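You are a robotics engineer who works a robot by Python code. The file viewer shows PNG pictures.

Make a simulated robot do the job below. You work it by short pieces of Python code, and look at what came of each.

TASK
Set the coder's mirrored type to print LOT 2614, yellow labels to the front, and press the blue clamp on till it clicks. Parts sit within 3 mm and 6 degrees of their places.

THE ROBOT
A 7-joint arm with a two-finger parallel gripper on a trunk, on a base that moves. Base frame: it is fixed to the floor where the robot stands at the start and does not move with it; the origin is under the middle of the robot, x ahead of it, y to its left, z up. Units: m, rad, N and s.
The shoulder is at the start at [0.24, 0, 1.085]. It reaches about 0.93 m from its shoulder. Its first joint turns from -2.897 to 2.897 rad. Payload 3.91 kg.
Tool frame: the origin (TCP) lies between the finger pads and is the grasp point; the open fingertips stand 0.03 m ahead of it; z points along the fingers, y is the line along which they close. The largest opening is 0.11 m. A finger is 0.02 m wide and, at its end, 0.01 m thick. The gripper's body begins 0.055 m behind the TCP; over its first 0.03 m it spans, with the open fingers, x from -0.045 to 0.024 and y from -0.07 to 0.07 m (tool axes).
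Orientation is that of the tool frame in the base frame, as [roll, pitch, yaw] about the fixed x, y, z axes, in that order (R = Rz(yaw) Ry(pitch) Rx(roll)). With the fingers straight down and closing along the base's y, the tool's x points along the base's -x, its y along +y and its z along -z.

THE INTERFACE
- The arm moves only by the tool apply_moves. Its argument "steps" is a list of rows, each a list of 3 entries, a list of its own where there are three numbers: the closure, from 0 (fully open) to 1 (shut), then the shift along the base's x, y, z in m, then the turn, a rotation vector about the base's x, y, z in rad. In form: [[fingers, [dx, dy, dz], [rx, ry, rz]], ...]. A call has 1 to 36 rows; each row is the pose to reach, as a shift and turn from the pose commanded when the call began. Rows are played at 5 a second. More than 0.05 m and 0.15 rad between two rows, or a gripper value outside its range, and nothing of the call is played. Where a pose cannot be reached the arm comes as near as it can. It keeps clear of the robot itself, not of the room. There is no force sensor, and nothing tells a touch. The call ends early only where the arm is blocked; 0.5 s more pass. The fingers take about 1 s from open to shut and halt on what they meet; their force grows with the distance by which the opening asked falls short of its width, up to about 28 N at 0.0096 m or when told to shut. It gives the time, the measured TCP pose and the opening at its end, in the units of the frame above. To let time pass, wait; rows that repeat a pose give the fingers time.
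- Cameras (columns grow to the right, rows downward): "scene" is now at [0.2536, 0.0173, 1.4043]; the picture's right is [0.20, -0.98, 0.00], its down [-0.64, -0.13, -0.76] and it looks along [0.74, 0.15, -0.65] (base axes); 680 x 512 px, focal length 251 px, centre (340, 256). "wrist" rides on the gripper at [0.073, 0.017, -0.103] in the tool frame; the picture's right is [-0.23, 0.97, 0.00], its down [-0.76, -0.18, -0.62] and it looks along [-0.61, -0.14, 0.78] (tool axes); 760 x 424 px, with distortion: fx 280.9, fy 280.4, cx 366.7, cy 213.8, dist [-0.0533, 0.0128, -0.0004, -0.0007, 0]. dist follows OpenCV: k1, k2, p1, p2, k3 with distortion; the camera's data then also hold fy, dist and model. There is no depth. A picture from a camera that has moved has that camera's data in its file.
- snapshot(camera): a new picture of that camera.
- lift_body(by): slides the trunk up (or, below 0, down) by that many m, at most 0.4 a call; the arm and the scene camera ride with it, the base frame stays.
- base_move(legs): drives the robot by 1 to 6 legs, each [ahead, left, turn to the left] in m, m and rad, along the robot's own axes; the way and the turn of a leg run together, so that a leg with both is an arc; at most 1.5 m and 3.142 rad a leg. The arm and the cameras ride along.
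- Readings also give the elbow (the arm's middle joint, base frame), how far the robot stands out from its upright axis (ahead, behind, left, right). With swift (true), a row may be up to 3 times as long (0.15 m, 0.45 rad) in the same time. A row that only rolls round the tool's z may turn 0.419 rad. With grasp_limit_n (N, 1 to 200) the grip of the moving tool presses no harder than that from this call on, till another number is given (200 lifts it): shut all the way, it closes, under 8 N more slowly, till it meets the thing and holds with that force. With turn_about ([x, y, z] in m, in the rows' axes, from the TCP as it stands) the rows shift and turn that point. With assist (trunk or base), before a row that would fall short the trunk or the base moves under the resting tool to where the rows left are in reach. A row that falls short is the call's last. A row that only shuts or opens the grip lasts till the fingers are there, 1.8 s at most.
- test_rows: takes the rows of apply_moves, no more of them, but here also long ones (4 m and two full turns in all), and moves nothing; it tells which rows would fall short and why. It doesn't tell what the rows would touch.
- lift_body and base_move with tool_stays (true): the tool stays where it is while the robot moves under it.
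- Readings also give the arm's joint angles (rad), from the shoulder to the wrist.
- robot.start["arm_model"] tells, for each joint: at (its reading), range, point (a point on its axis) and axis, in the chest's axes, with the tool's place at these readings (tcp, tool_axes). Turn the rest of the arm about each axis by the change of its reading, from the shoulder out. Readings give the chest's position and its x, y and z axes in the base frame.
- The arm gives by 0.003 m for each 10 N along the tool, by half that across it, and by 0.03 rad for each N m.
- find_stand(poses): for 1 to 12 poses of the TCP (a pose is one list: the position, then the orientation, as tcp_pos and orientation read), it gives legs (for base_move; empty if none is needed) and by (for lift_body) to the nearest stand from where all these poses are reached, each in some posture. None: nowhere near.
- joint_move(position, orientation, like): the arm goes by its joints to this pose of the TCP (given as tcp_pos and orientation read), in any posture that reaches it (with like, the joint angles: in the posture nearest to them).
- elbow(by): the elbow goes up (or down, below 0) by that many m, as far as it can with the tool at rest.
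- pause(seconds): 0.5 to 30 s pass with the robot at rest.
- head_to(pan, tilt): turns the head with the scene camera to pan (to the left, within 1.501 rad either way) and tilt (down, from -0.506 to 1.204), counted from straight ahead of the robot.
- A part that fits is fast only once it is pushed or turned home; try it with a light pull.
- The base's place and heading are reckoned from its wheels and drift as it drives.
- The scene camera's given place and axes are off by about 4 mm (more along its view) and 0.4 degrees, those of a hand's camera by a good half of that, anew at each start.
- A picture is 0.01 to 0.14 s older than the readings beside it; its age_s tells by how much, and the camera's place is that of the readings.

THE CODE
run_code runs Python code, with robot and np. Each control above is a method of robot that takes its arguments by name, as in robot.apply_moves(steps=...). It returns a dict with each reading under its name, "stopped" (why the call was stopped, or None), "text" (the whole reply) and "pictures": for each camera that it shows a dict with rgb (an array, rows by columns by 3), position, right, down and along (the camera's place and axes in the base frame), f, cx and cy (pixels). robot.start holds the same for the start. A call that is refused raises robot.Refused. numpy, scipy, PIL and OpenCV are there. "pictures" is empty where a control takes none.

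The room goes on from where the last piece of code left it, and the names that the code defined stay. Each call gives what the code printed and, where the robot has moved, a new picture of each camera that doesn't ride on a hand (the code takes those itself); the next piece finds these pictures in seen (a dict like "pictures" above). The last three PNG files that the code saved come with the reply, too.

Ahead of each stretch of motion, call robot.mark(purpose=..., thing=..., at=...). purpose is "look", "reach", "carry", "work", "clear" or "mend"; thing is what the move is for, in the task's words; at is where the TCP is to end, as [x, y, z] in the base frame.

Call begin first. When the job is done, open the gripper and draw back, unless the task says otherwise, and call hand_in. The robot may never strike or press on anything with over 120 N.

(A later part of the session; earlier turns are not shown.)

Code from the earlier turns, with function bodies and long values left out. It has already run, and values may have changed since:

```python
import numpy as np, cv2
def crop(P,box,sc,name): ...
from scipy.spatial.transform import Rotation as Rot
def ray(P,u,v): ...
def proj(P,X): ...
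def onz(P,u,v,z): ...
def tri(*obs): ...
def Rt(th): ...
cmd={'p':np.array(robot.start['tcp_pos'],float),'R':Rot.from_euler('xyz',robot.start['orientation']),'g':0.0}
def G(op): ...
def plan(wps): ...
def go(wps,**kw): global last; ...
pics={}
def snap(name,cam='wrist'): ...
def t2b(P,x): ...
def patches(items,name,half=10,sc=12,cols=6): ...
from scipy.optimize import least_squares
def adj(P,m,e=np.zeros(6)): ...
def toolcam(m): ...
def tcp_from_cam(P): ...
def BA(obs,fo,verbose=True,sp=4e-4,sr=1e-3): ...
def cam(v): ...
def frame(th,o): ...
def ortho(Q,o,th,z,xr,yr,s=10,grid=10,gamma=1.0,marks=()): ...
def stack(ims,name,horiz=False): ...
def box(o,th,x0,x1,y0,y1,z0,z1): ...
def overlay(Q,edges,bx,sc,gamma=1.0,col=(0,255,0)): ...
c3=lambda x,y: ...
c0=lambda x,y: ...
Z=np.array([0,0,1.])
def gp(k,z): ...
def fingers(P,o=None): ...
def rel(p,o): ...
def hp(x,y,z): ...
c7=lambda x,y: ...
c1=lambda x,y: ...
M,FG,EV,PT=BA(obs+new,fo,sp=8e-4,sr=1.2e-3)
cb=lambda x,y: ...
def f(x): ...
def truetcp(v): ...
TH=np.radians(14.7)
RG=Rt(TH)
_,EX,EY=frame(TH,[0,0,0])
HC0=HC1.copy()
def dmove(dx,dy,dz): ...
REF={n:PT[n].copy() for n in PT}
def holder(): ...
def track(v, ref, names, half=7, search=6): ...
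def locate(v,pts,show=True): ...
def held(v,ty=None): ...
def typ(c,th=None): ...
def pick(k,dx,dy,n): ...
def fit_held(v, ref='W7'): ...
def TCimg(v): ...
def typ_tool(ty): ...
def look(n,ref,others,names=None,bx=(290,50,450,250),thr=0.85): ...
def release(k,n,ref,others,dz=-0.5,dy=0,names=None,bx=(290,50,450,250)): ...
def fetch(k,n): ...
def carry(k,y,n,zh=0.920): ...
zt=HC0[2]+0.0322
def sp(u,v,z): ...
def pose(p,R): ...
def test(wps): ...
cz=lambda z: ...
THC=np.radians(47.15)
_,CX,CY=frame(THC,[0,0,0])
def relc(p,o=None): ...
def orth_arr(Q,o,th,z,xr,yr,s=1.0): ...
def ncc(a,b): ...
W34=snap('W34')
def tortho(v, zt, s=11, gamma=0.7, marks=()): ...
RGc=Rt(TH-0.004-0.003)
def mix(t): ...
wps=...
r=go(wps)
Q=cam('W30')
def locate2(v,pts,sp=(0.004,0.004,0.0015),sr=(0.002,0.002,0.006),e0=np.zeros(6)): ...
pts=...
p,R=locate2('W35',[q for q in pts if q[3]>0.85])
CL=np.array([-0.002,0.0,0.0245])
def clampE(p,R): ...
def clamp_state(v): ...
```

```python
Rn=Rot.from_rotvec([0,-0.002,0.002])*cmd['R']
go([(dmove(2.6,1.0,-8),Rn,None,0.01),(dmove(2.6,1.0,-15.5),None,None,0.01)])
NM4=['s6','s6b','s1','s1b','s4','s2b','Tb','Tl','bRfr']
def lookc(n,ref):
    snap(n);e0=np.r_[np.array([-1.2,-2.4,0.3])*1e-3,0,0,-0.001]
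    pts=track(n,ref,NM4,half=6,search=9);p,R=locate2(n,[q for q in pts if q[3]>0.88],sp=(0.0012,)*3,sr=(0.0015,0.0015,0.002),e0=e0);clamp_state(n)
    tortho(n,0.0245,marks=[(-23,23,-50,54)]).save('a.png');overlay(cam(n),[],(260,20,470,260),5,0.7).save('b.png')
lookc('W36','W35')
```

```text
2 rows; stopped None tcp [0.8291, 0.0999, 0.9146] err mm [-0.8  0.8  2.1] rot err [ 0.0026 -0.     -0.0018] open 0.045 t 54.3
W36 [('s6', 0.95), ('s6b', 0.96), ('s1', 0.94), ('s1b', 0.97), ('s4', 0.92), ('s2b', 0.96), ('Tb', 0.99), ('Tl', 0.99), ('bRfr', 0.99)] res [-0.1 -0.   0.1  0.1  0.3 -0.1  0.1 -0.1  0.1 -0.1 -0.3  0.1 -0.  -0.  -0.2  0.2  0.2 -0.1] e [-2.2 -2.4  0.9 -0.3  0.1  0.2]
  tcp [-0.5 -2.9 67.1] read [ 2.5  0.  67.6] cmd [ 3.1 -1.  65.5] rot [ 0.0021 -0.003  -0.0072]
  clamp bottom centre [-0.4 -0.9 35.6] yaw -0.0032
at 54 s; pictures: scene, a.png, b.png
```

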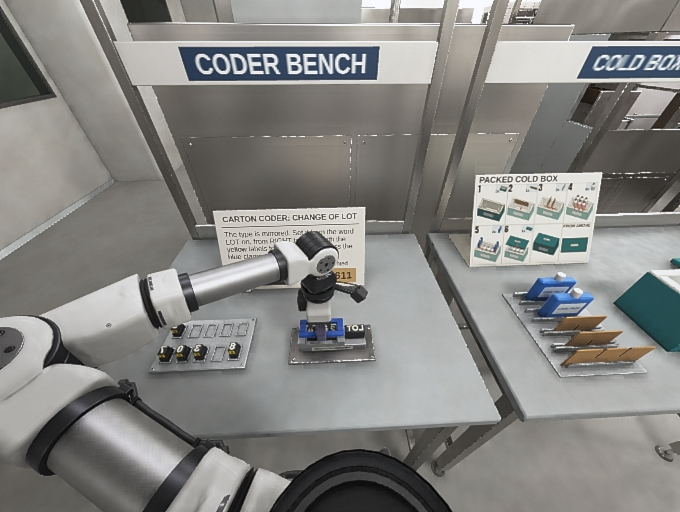

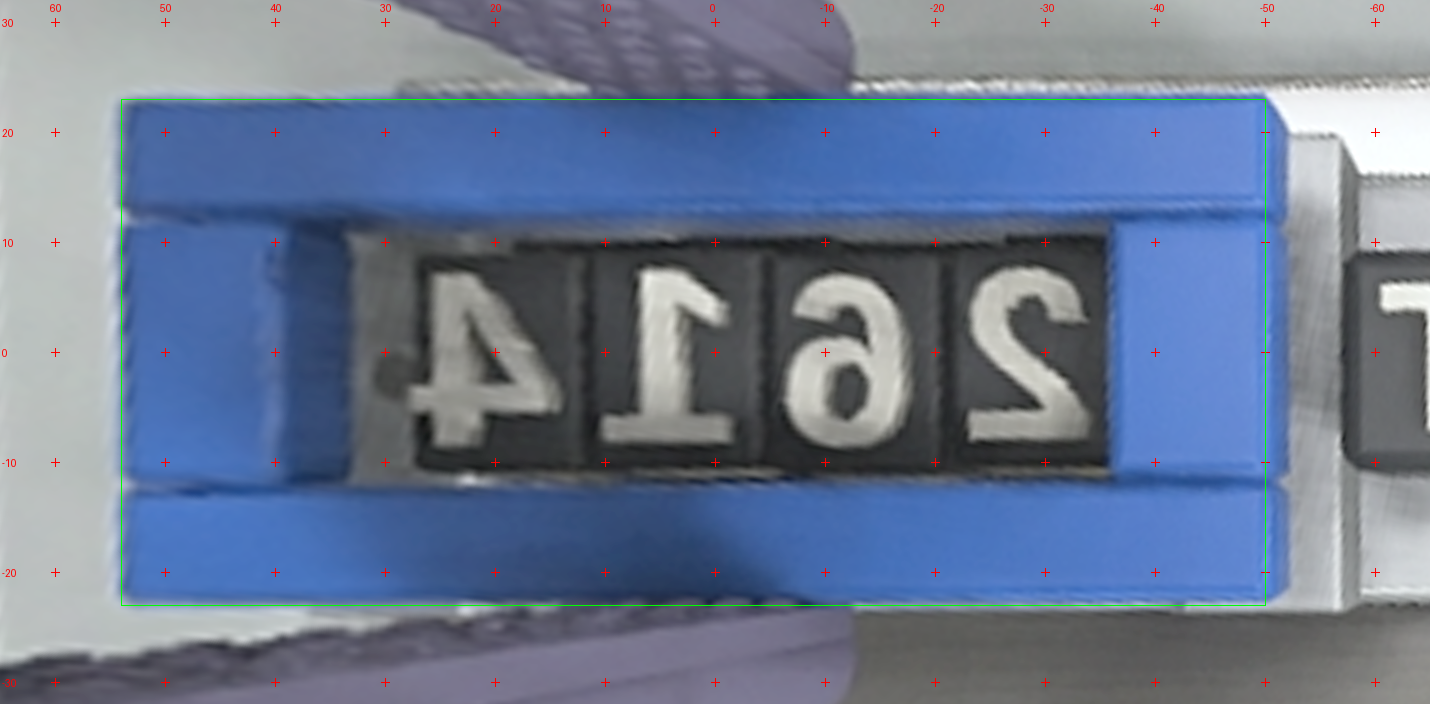

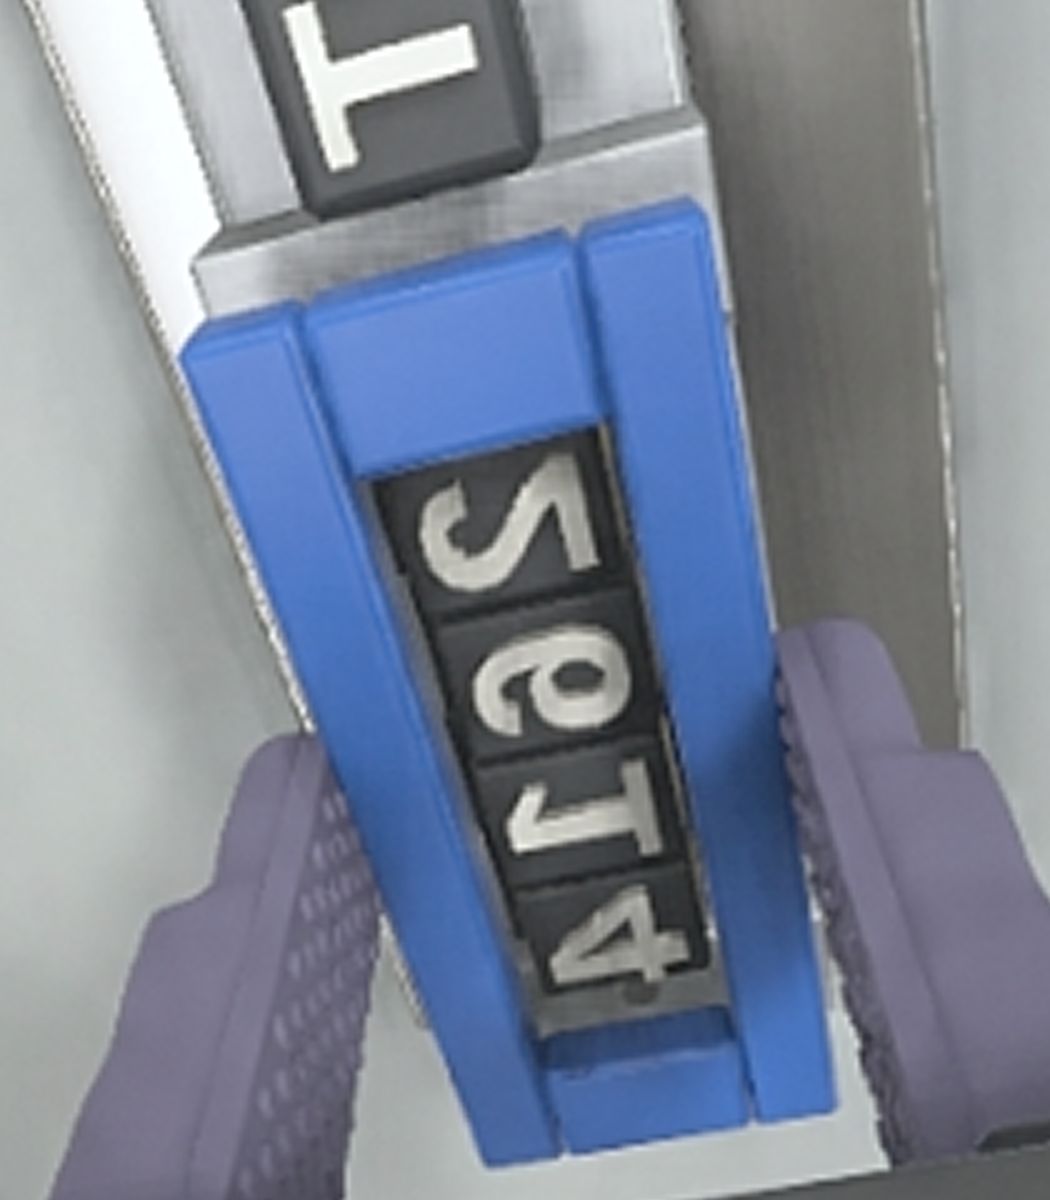

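```python
go([(dmove(0.3,0.2,-4),None,None,0.01),(dmove(0.3,0.2,-7),None,None,0.01),(dmove(0.3,0.2,-11),None,None,0.01)])
lookc('W37','W36')
```

```text
3 rows; stopped None tcp [0.8292, 0.099, 0.9025] err mm [-1.  -0.4  1. ] rot err [ 0.0026 -0.     -0.0018] open 0.045 t 55.1
W37 [('s6', 0.95), ('s6b', 0.98), ('s1', 0.94), ('s1b', 0.99), ('s4', 0.9), ('s2b', 0.97), ('Tb', 0.89), ('Tl', 0.96), ('bRfr', 0.99)] res [ 0.3 -0.1 -0.1  0.   0.   0.2 -0.1  0.1 -0.1 -0.  -0.1 -0.2 -0.1  0.6  0.1 -0.   0.1 -0.7] e [-2.  -3.1  0.4 -0.1  0.1 -1.2]
  tcp [ 0.1 -2.1 56. ] read [ 2.4 -0.9 55.5] cmd [ 3.4 -0.8 54.5] rot [ 0.0017 -0.0037 -0.0064]
  clamp bottom centre [ 0.3 -0.  24.5] yaw -0.0024
at 55 s; pictures: scene, a.png, b.png
```

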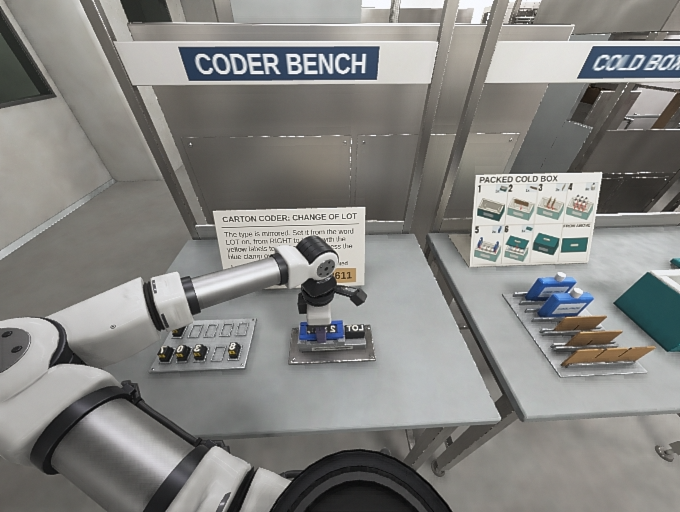

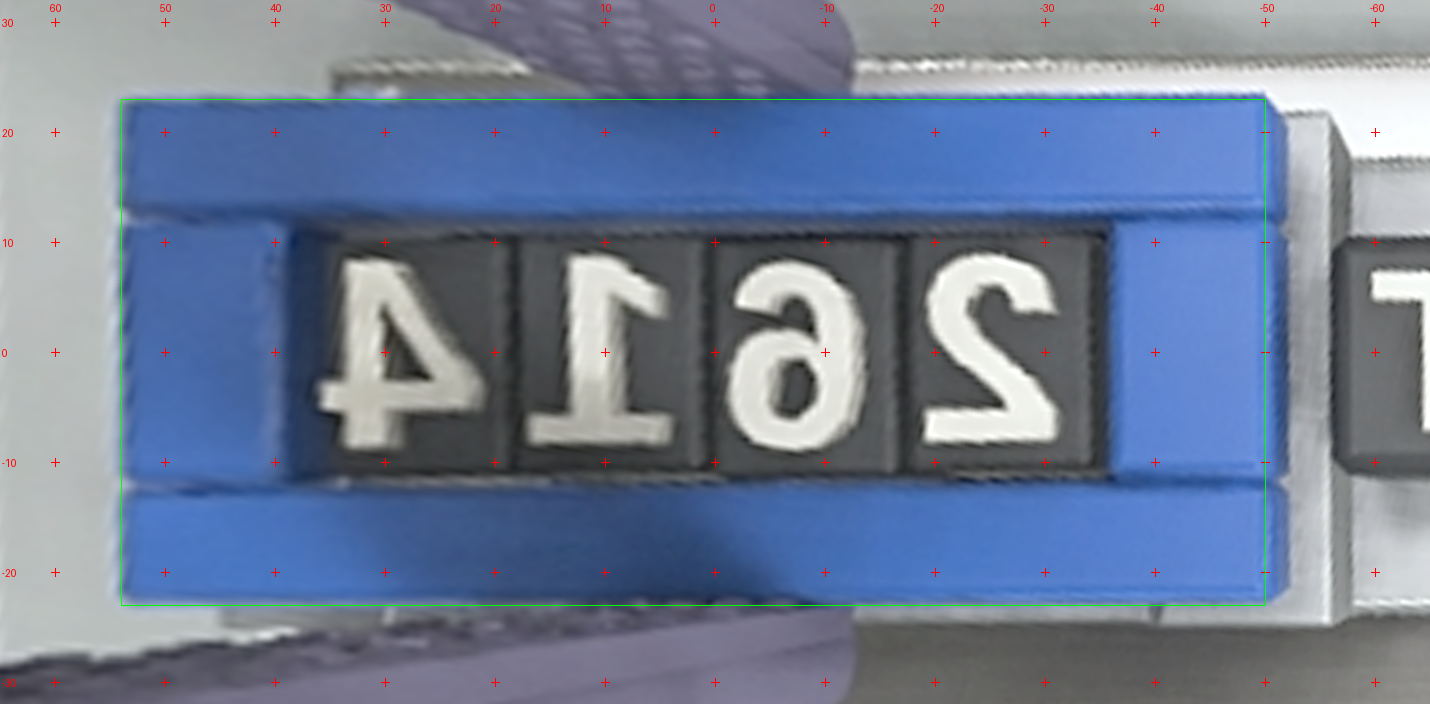

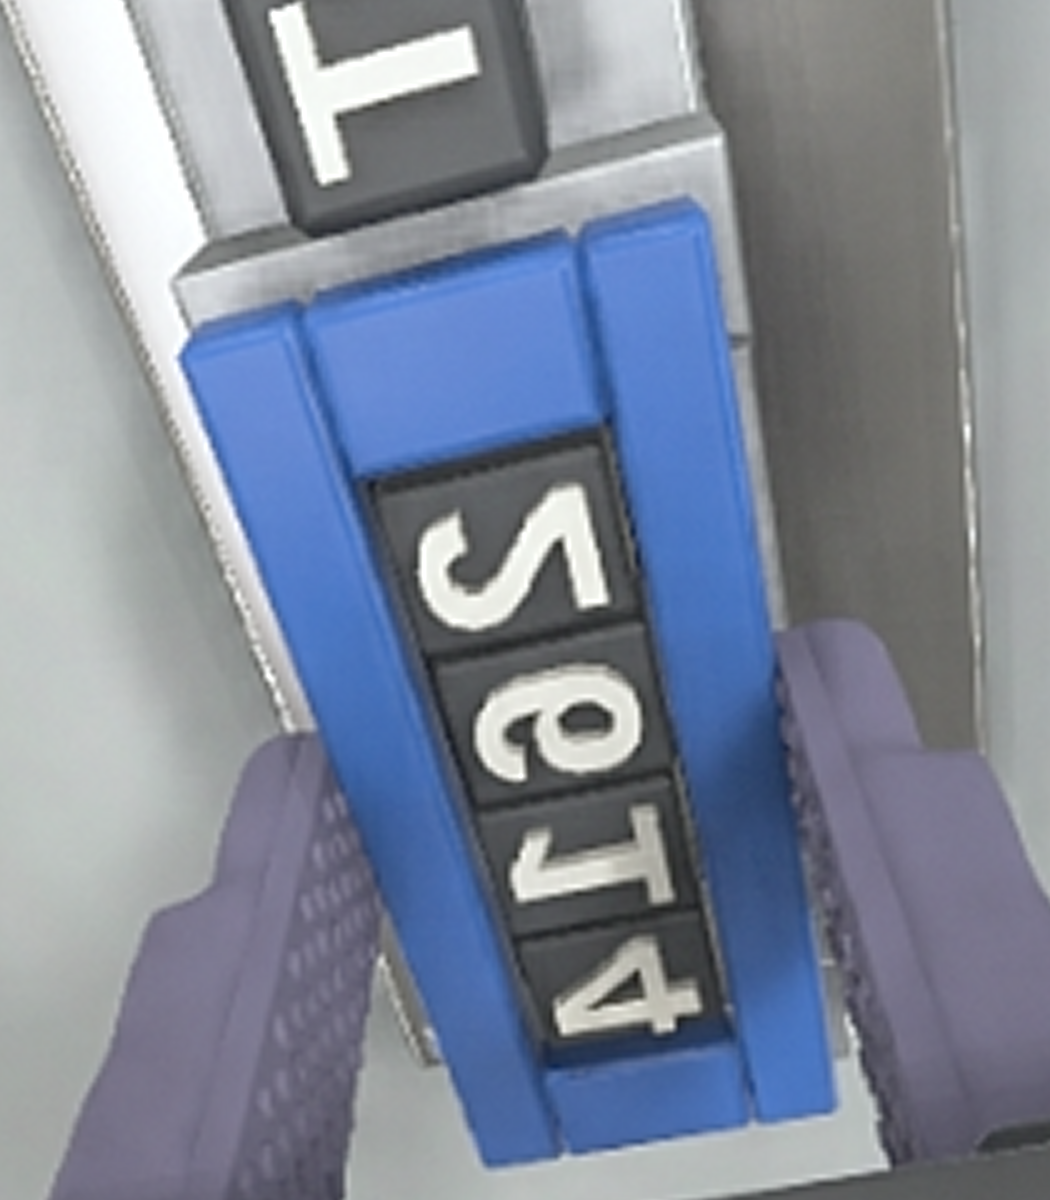

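```python
robot.mark(purpose='work',thing='blue clamp',at=dmove(0,0,-8).tolist())
zc0=cmd['p'].copy()
go([(dmove(-0.1,-0.1,-5),None,None,0.01),(dmove(-0.1,-0.1,-14),None,None,0.003)])
lookc('W38','W37')
```

```text
4 rows; stopped None tcp [0.8286, 0.0994, 0.896] err mm [-1.5  0.2  8.5] rot err [ 0.0045  0.0005 -0.0018] open 0.045 t 56.1
W38 [('s6', 0.99), ('s6b', 0.99), ('s1', 0.97), ('s1b', 0.98), ('s4', 0.98), ('s2b', 0.98), ('Tb', 0.99), ('Tl', 0.99), ('bRfr', 0.99)] res [ 0.2 -0.2  0.1  0.   0.1 -0.1 -0.1 -0.1 -0.   0.1 -0.1  0.   0.   0.1 -0.2  0.2  0.1 -0.2] e [-2.7 -2.1 -1.1 -0.2  0.   0. ]
  tcp [-0.2 -0.7 49.1] read [ 1.9 -0.4 49. ] cmd [ 3.3 -0.9 40.5] rot [ 0.0039 -0.0021 -0.0054]
  clamp bottom centre [-0.1  1.4 17.6] yaw -0.0014
at 56 s; pictures: scene, a.png, b.png
```

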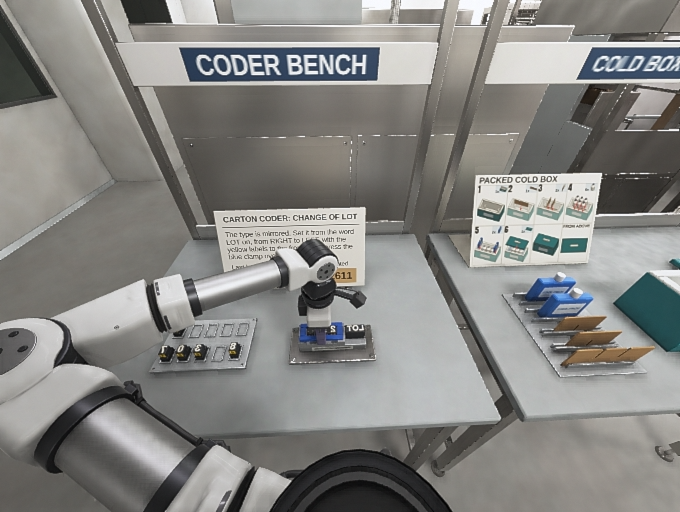

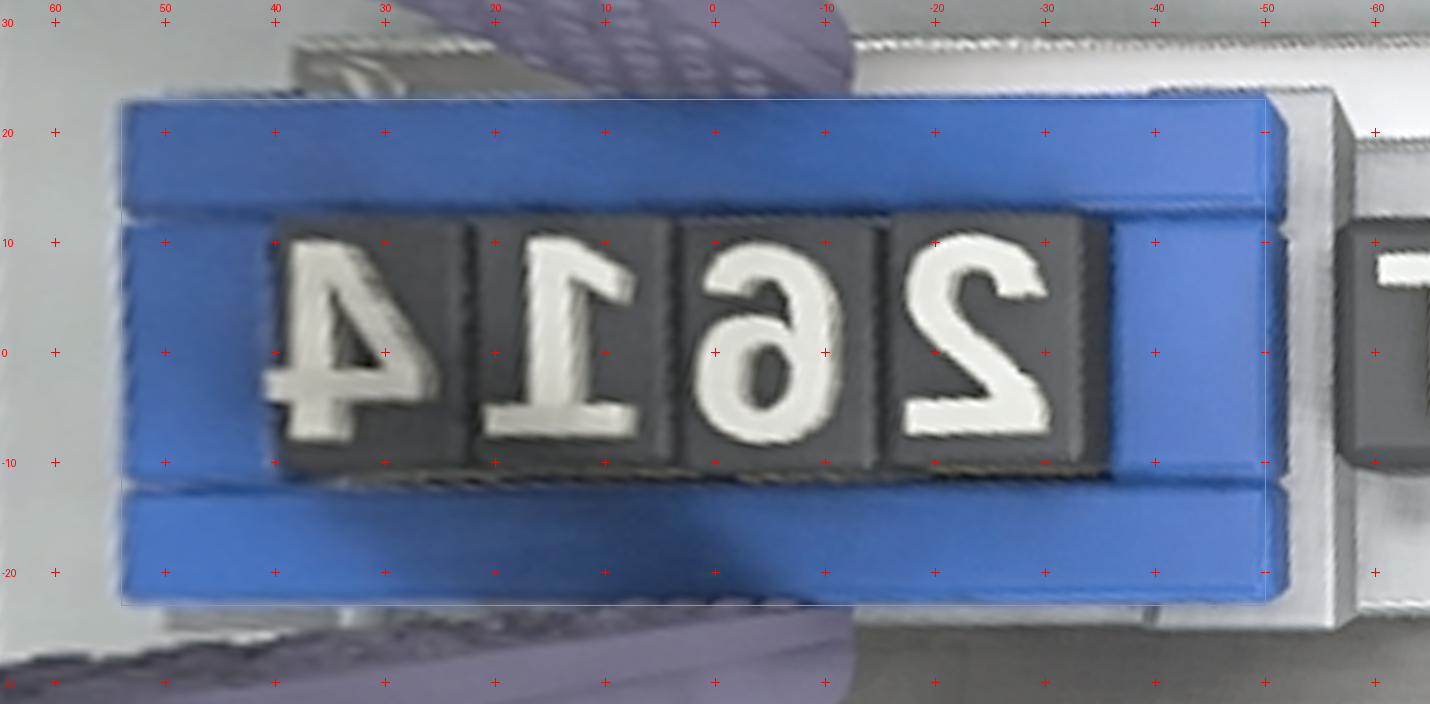

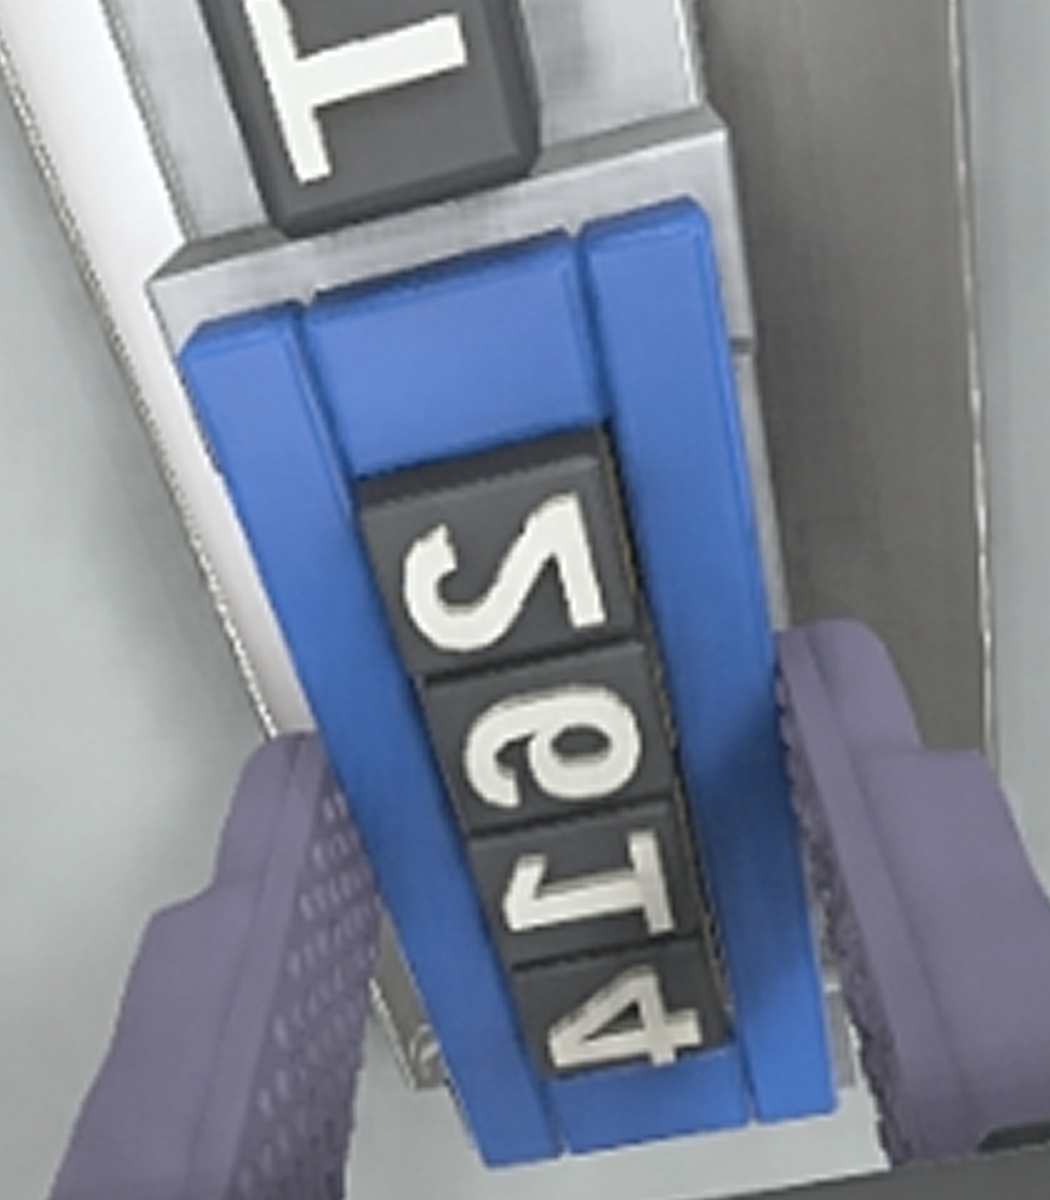

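```python
go([(dmove(0,0.5,8),None,None,0.01),(dmove(0,0.5,13),None,None,0.003)])
lookc('W39','W38')
```

```text
3 rows; stopped None tcp [0.8288, 0.0977, 0.9011] err mm [-1.2 -2.   0.6] rot err [ 0.0011 -0.0024 -0.0018] open 0.045 t 57.3
W39 [('s6', 0.99), ('s6b', 0.99), ('s1', 0.98), ('s1b', 0.99), ('s4', 0.98), ('s2b', 0.99), ('Tb', 0.99), ('Tl', 0.99), ('bRfr', 0.99)] res [-0.2  0.   0.1 -0.1  0.1  0.1  0.1  0.1 -0.1  0.1  0.3 -0.3 -0.  -0.1  0.   0.1 -0.2  0.1] e [-2.2 -2.9 -0.3  0.1 -0.  -0.8]
  tcp [-0.4 -3.3 53.3] read [ 1.7 -2.1 54.1] cmd [ 3.3 -0.4 53.5] rot [ 0.003  -0.0032 -0.007 ]
  clamp bottom centre [-0.3 -1.2 21.8] yaw -0.003
at 57 s; pictures: scene, a.png, b.png
```

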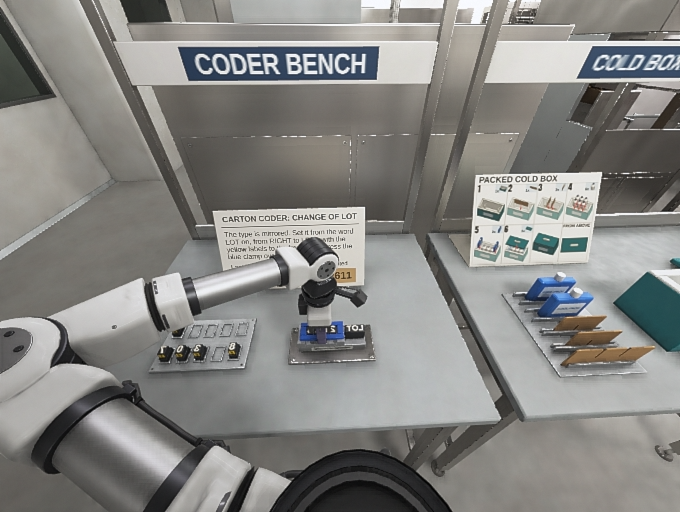

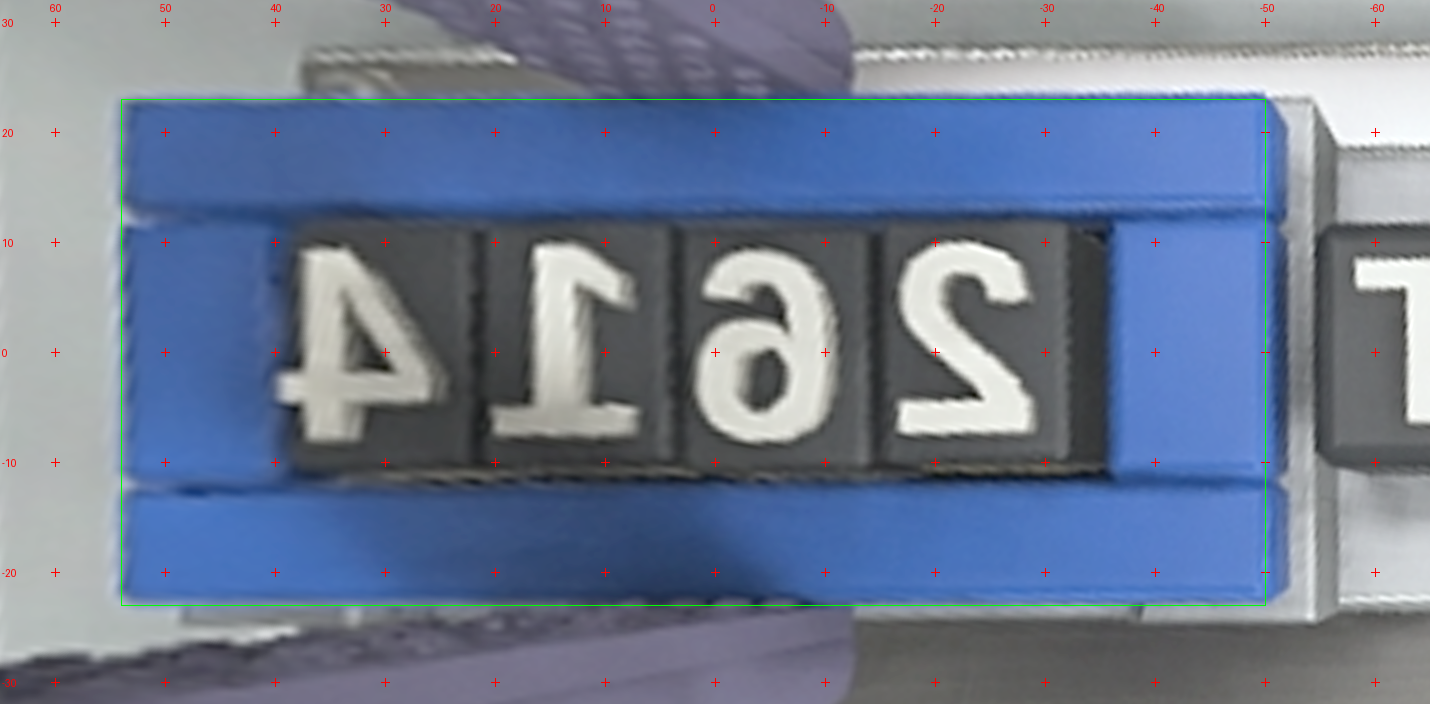

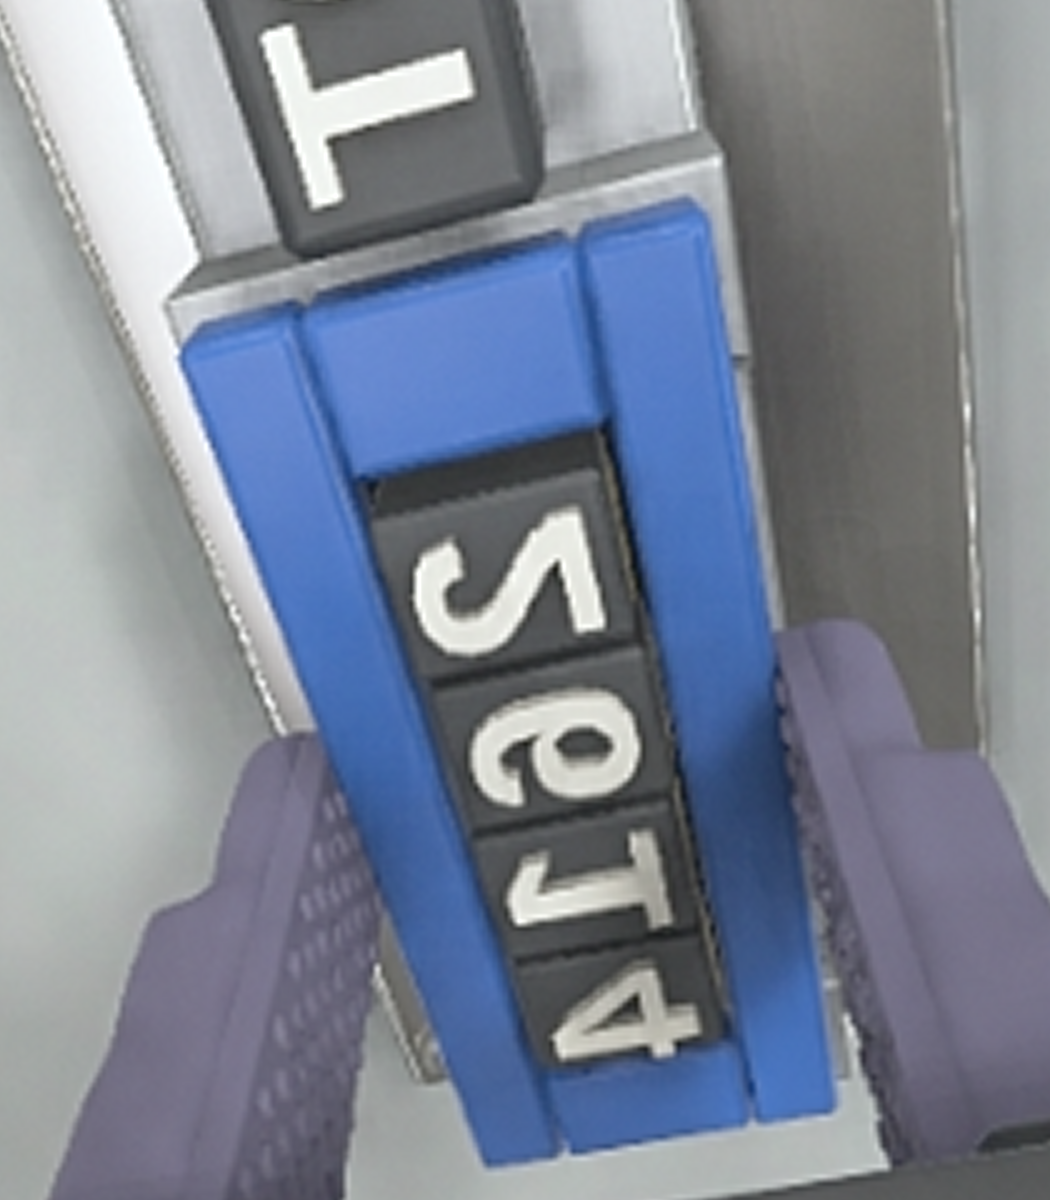

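```python
robot.mark(purpose='work',thing='blue clamp',at=hp(3,-2,0.8955).tolist())
go([(hp(3.3,-0.4,0.847+0.0605),None,None,0.01),(hp(3.3,-1.6,0.847+0.051),None,None,0.006),(hp(3.3,-2.3,0.847+0.037),None,None,0.0035)])
lookc('W40','W38')
```

```text
8 rows; stopped None tcp [0.8307, 0.0982, 0.8967] err mm [ 0.2  0.3 12.7] rot err [ 0.0036 -0.0039 -0.0008] open 0.0447 t 59.1
W40 [('s6', 0.99), ('s6b', 0.98), ('s1', 0.95), ('s1b', 0.98), ('s4', 0.95), ('s2b', 0.99), ('Tb', 0.99), ('Tl', 0.99), ('bRfr', 0.99)] res [ 0.5 -0.1  0.6  0.1 -0.4 -0.2 -0.   0.1 -0.  -0.2 -0.3  0.2 -0.1 -0.1 -0.   0.   0.1  0.1] e [-2.5 -1.5 -0.6 -0.1 -0.  -0.7]
  tcp [ 0.3 -3.3 48.9] read [ 3.6 -2.  49.7] cmd [ 3.3 -2.3 37. ] rot [ 0.0054 -0.0083 -0.0054]
  clamp bottom centre [ 0.6 -1.2 17.4] yaw -0.0014
at 59 s; pictures: scene, a.png, b.png
```

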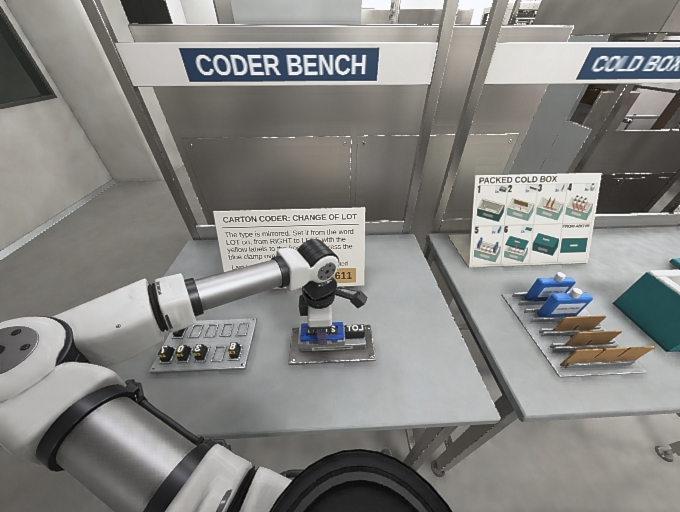

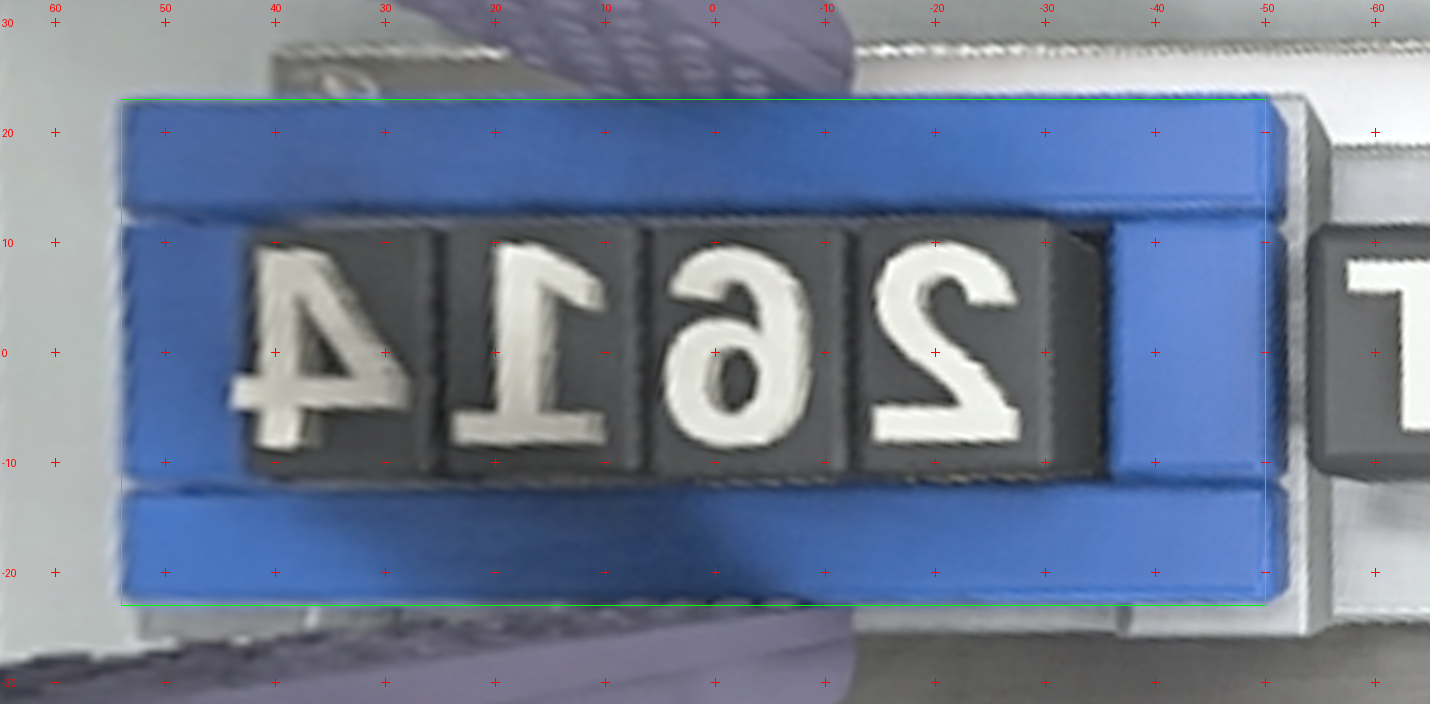

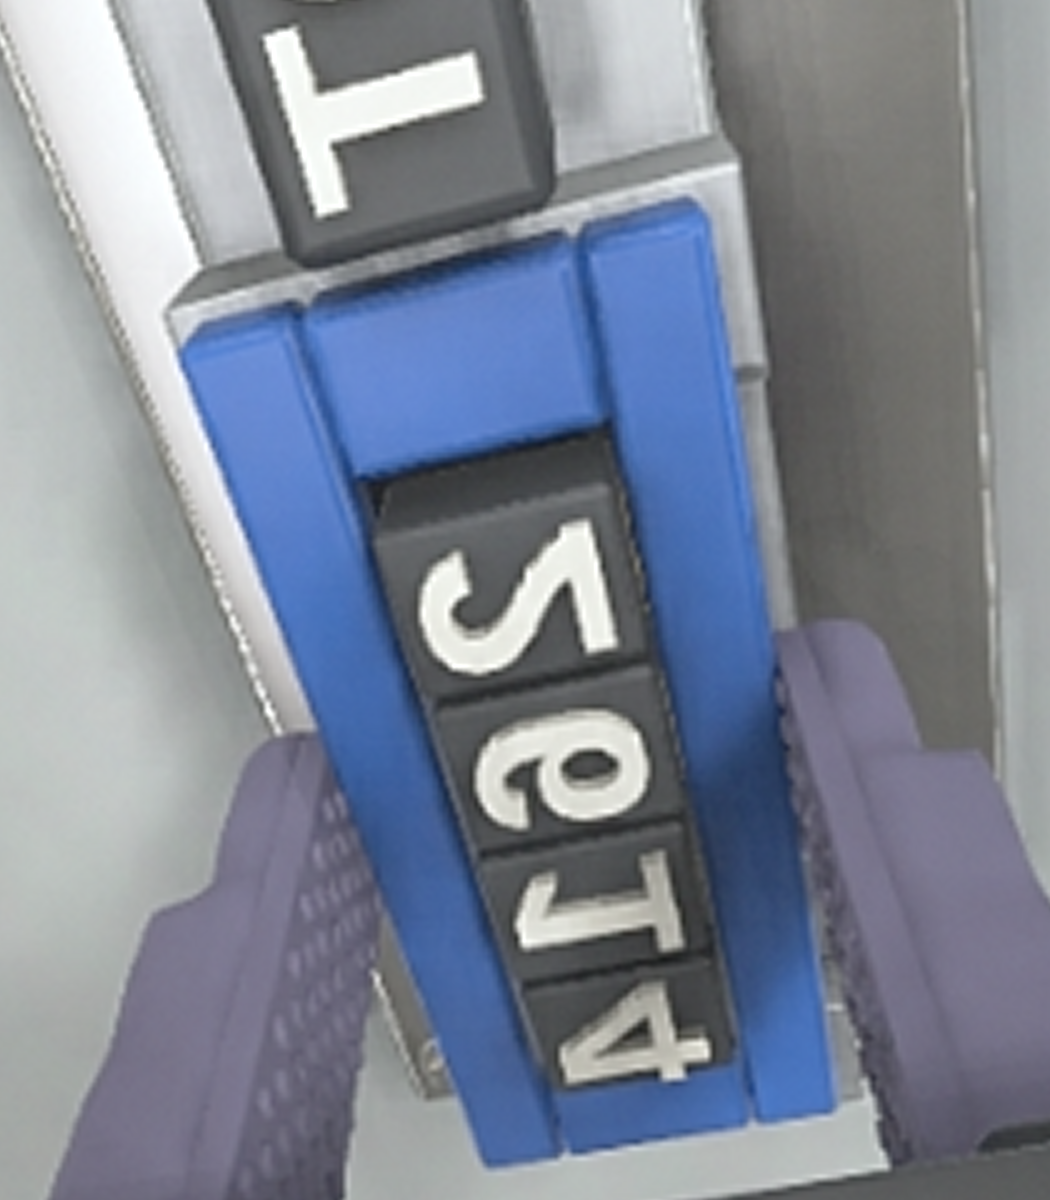

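```python
go([(hp(3.0,-2.0,0.847+0.033),None,None,0.002)])
lookc('W41','W40')
go([(hp(3.0,-0.8,0.847+0.047),None,None,0.007),(hp(3.2,0.0,0.847+0.0515),None,None,0.003)])
lookc('W42','W41')
```

```text
3 rows; stopped None tcp [0.8292, 0.0979, 0.8941] err mm [-0.9 -0.2 14.1] rot err [ 0.0051 -0.0097 -0.0018] open 0.0453 t 60.0
W41 [('s6', 0.99), ('s6b', 0.99), ('s1', 0.96), ('s1b', 0.98), ('s4', 0.96), ('s2b', 0.99), ('Tb', 1.0), ('Tl', 0.99), ('bRfr', 0.99)] res [ 0.  -0.   0.1  0.1  0.3 -0.  -0.1  0.1 -0.  -0.  -0.  -0.1 -0.1 -0.2  0.2  0.2 -0.3 -0.1] e [-2.8 -2.   1.1  0.1 -0.2  0.4]
  tcp [ 0.2 -3.3 48. ] read [ 2.1 -2.  47.1] cmd [ 3. -2. 33.] rot [ 0.0069 -0.0108 -0.005 ]
  clamp bottom centre [ 0.6 -1.2 16.5] yaw -0.001
5 rows; stopped None tcp [0.8292, 0.1007, 0.8998] err mm [-0.6  0.6  1.3] rot err [ 0.0009 -0.0015 -0.0028] open 0.0449 t 61.5
W42 [('s6', 0.99), ('s6b', 0.99), ('s1', 0.98), ('s1b', 0.99), ('s4', 0.97), ('s2b', 0.99), ('Tb', 1.0), ('Tl', 0.99), ('bRfr', 0.99)] res [-0.2 -0.   0.1 -0.   0.1  0.  -0.1  0.  -0.1  0.1  0.2 -0.  -0.1  0.2  0.1 -0.1  0.  -0. ] e [-1.9 -1.1 -0.8  0.1  0.1 -1.5]
  tcp [ 0.4 -1.  51.1] read [ 2.8  0.7 52.8] cmd [ 3.2  0.  51.5] rot [ 0.0026 -0.0024 -0.0066]
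  clamp bottom centre [ 0.5  1.1 19.6] yaw -0.0026
at 61 s; pictures: scene, a.png, b.png
```

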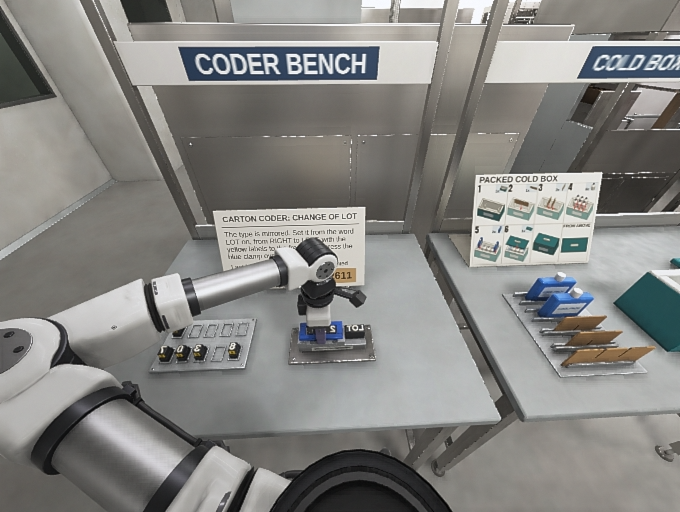

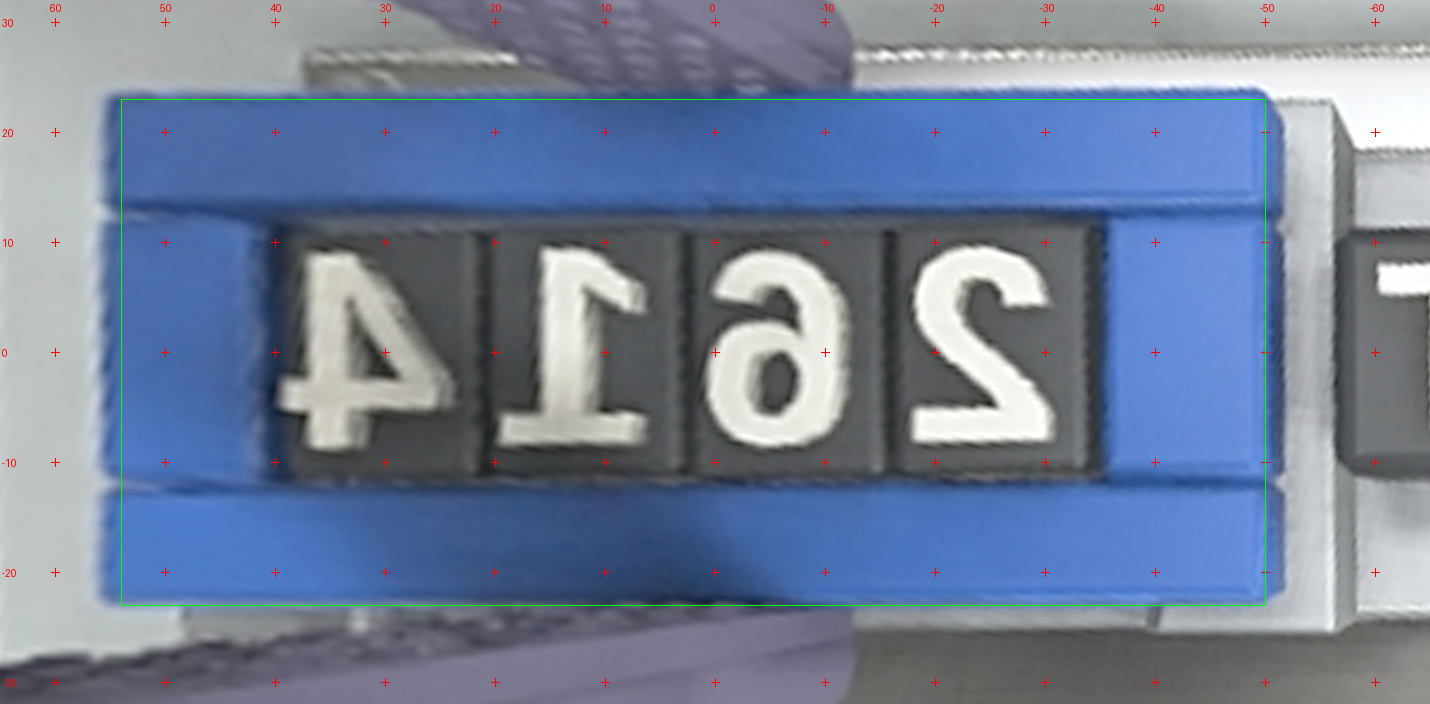

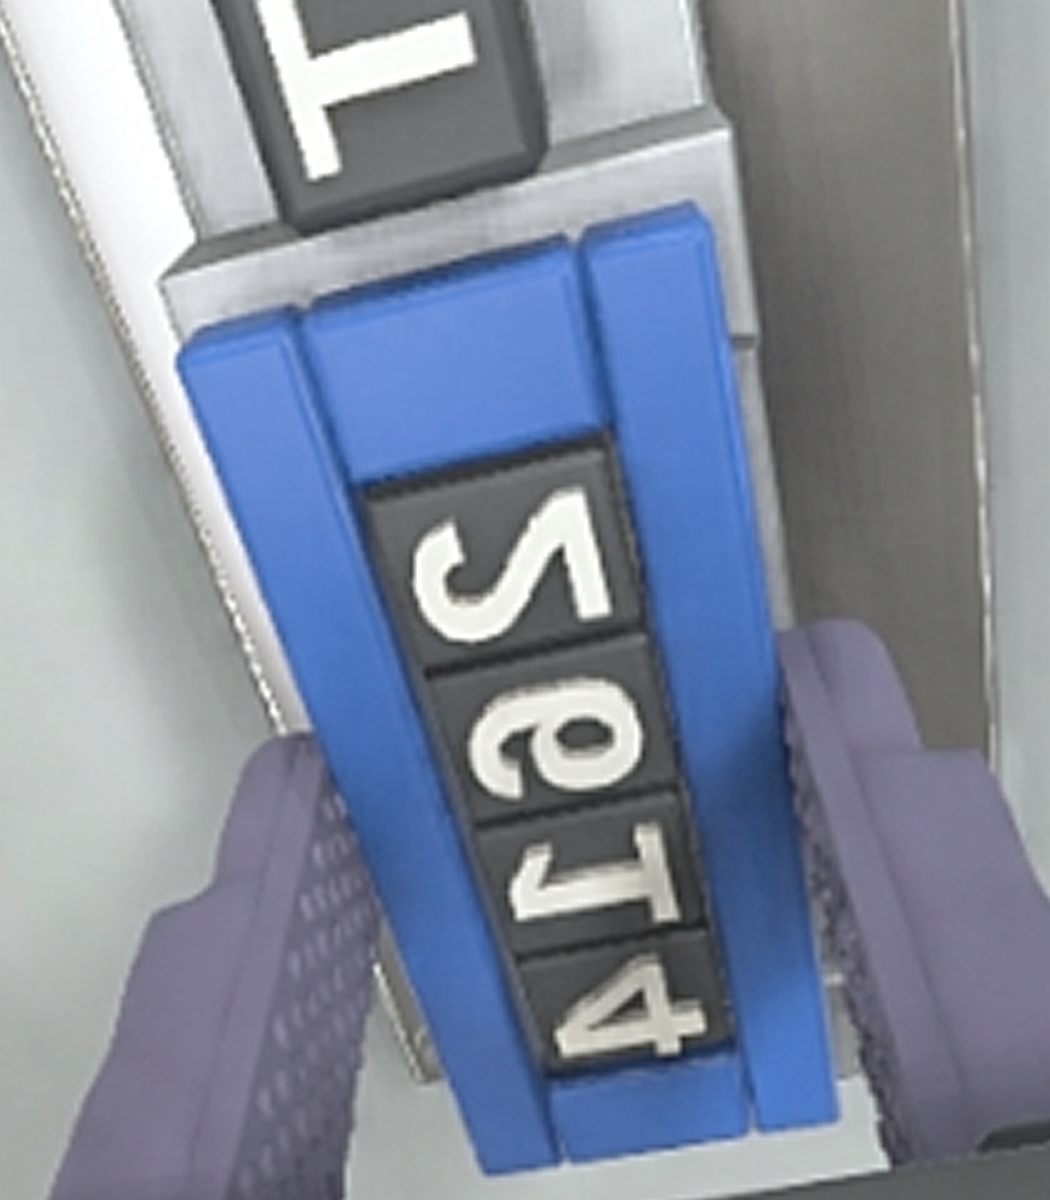

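```python
CL=np.array([-0.0023,0.0,0.023])
robot.mark(purpose='mend',thing='blue clamp',at=hp(3,-1.5,0.847+0.064).tolist())
go([(hp(2.9,-0.9,0.847+0.056),None,None,0.006),(hp(2.9,-0.9,0.847+0.076),None,None,0.01),(hp(3.0,-1.3,0.847+0.064),None,None,0.007)])
lookc('W43','W36')
stack([ortho(cam(v),HC0,TH,HC0[2]+0.0314,(-20,20),(-75,50),s=11,gamma=0.6,marks=[(-12.1,12.1,-37.8,37.8)]) for v in('W43','W36')],'a.png')
```

```text
5 rows; stopped None tcp [0.8279, 0.0985, 0.912] err mm [-2.  -0.3  1. ] rot err [ 0.0038 -0.0007  0.0002] open 0.0449 t 62.9
W43 [('s6', 0.97), ('s6b', 0.93), ('s1', 0.96), ('s1b', 0.96), ('s4', 0.94), ('s2b', 0.98), ('Tb', 0.99), ('Tl', 0.99), ('bRfr', 0.99)] res [ 0.7 -0.2  0.3 -0.2 -0.3  0.  -0.2  0.  -0.2  0.   0.   0.3 -0.  -0.1 -0.   0.   0.   0.2] e [-1.9 -1.5 -0.6  0.   0.  -1.5]
  tcp [-2.  -2.9 65.9] read [ 1. -1. 65.] cmd [ 3.  -1.3 64. ] rot [ 0.0045 -0.0027 -0.0055]
  clamp bottom centre [-1.9 -0.5 35.9] yaw -0.0015
at 63 s; pictures: scene, b.png, a.png
```

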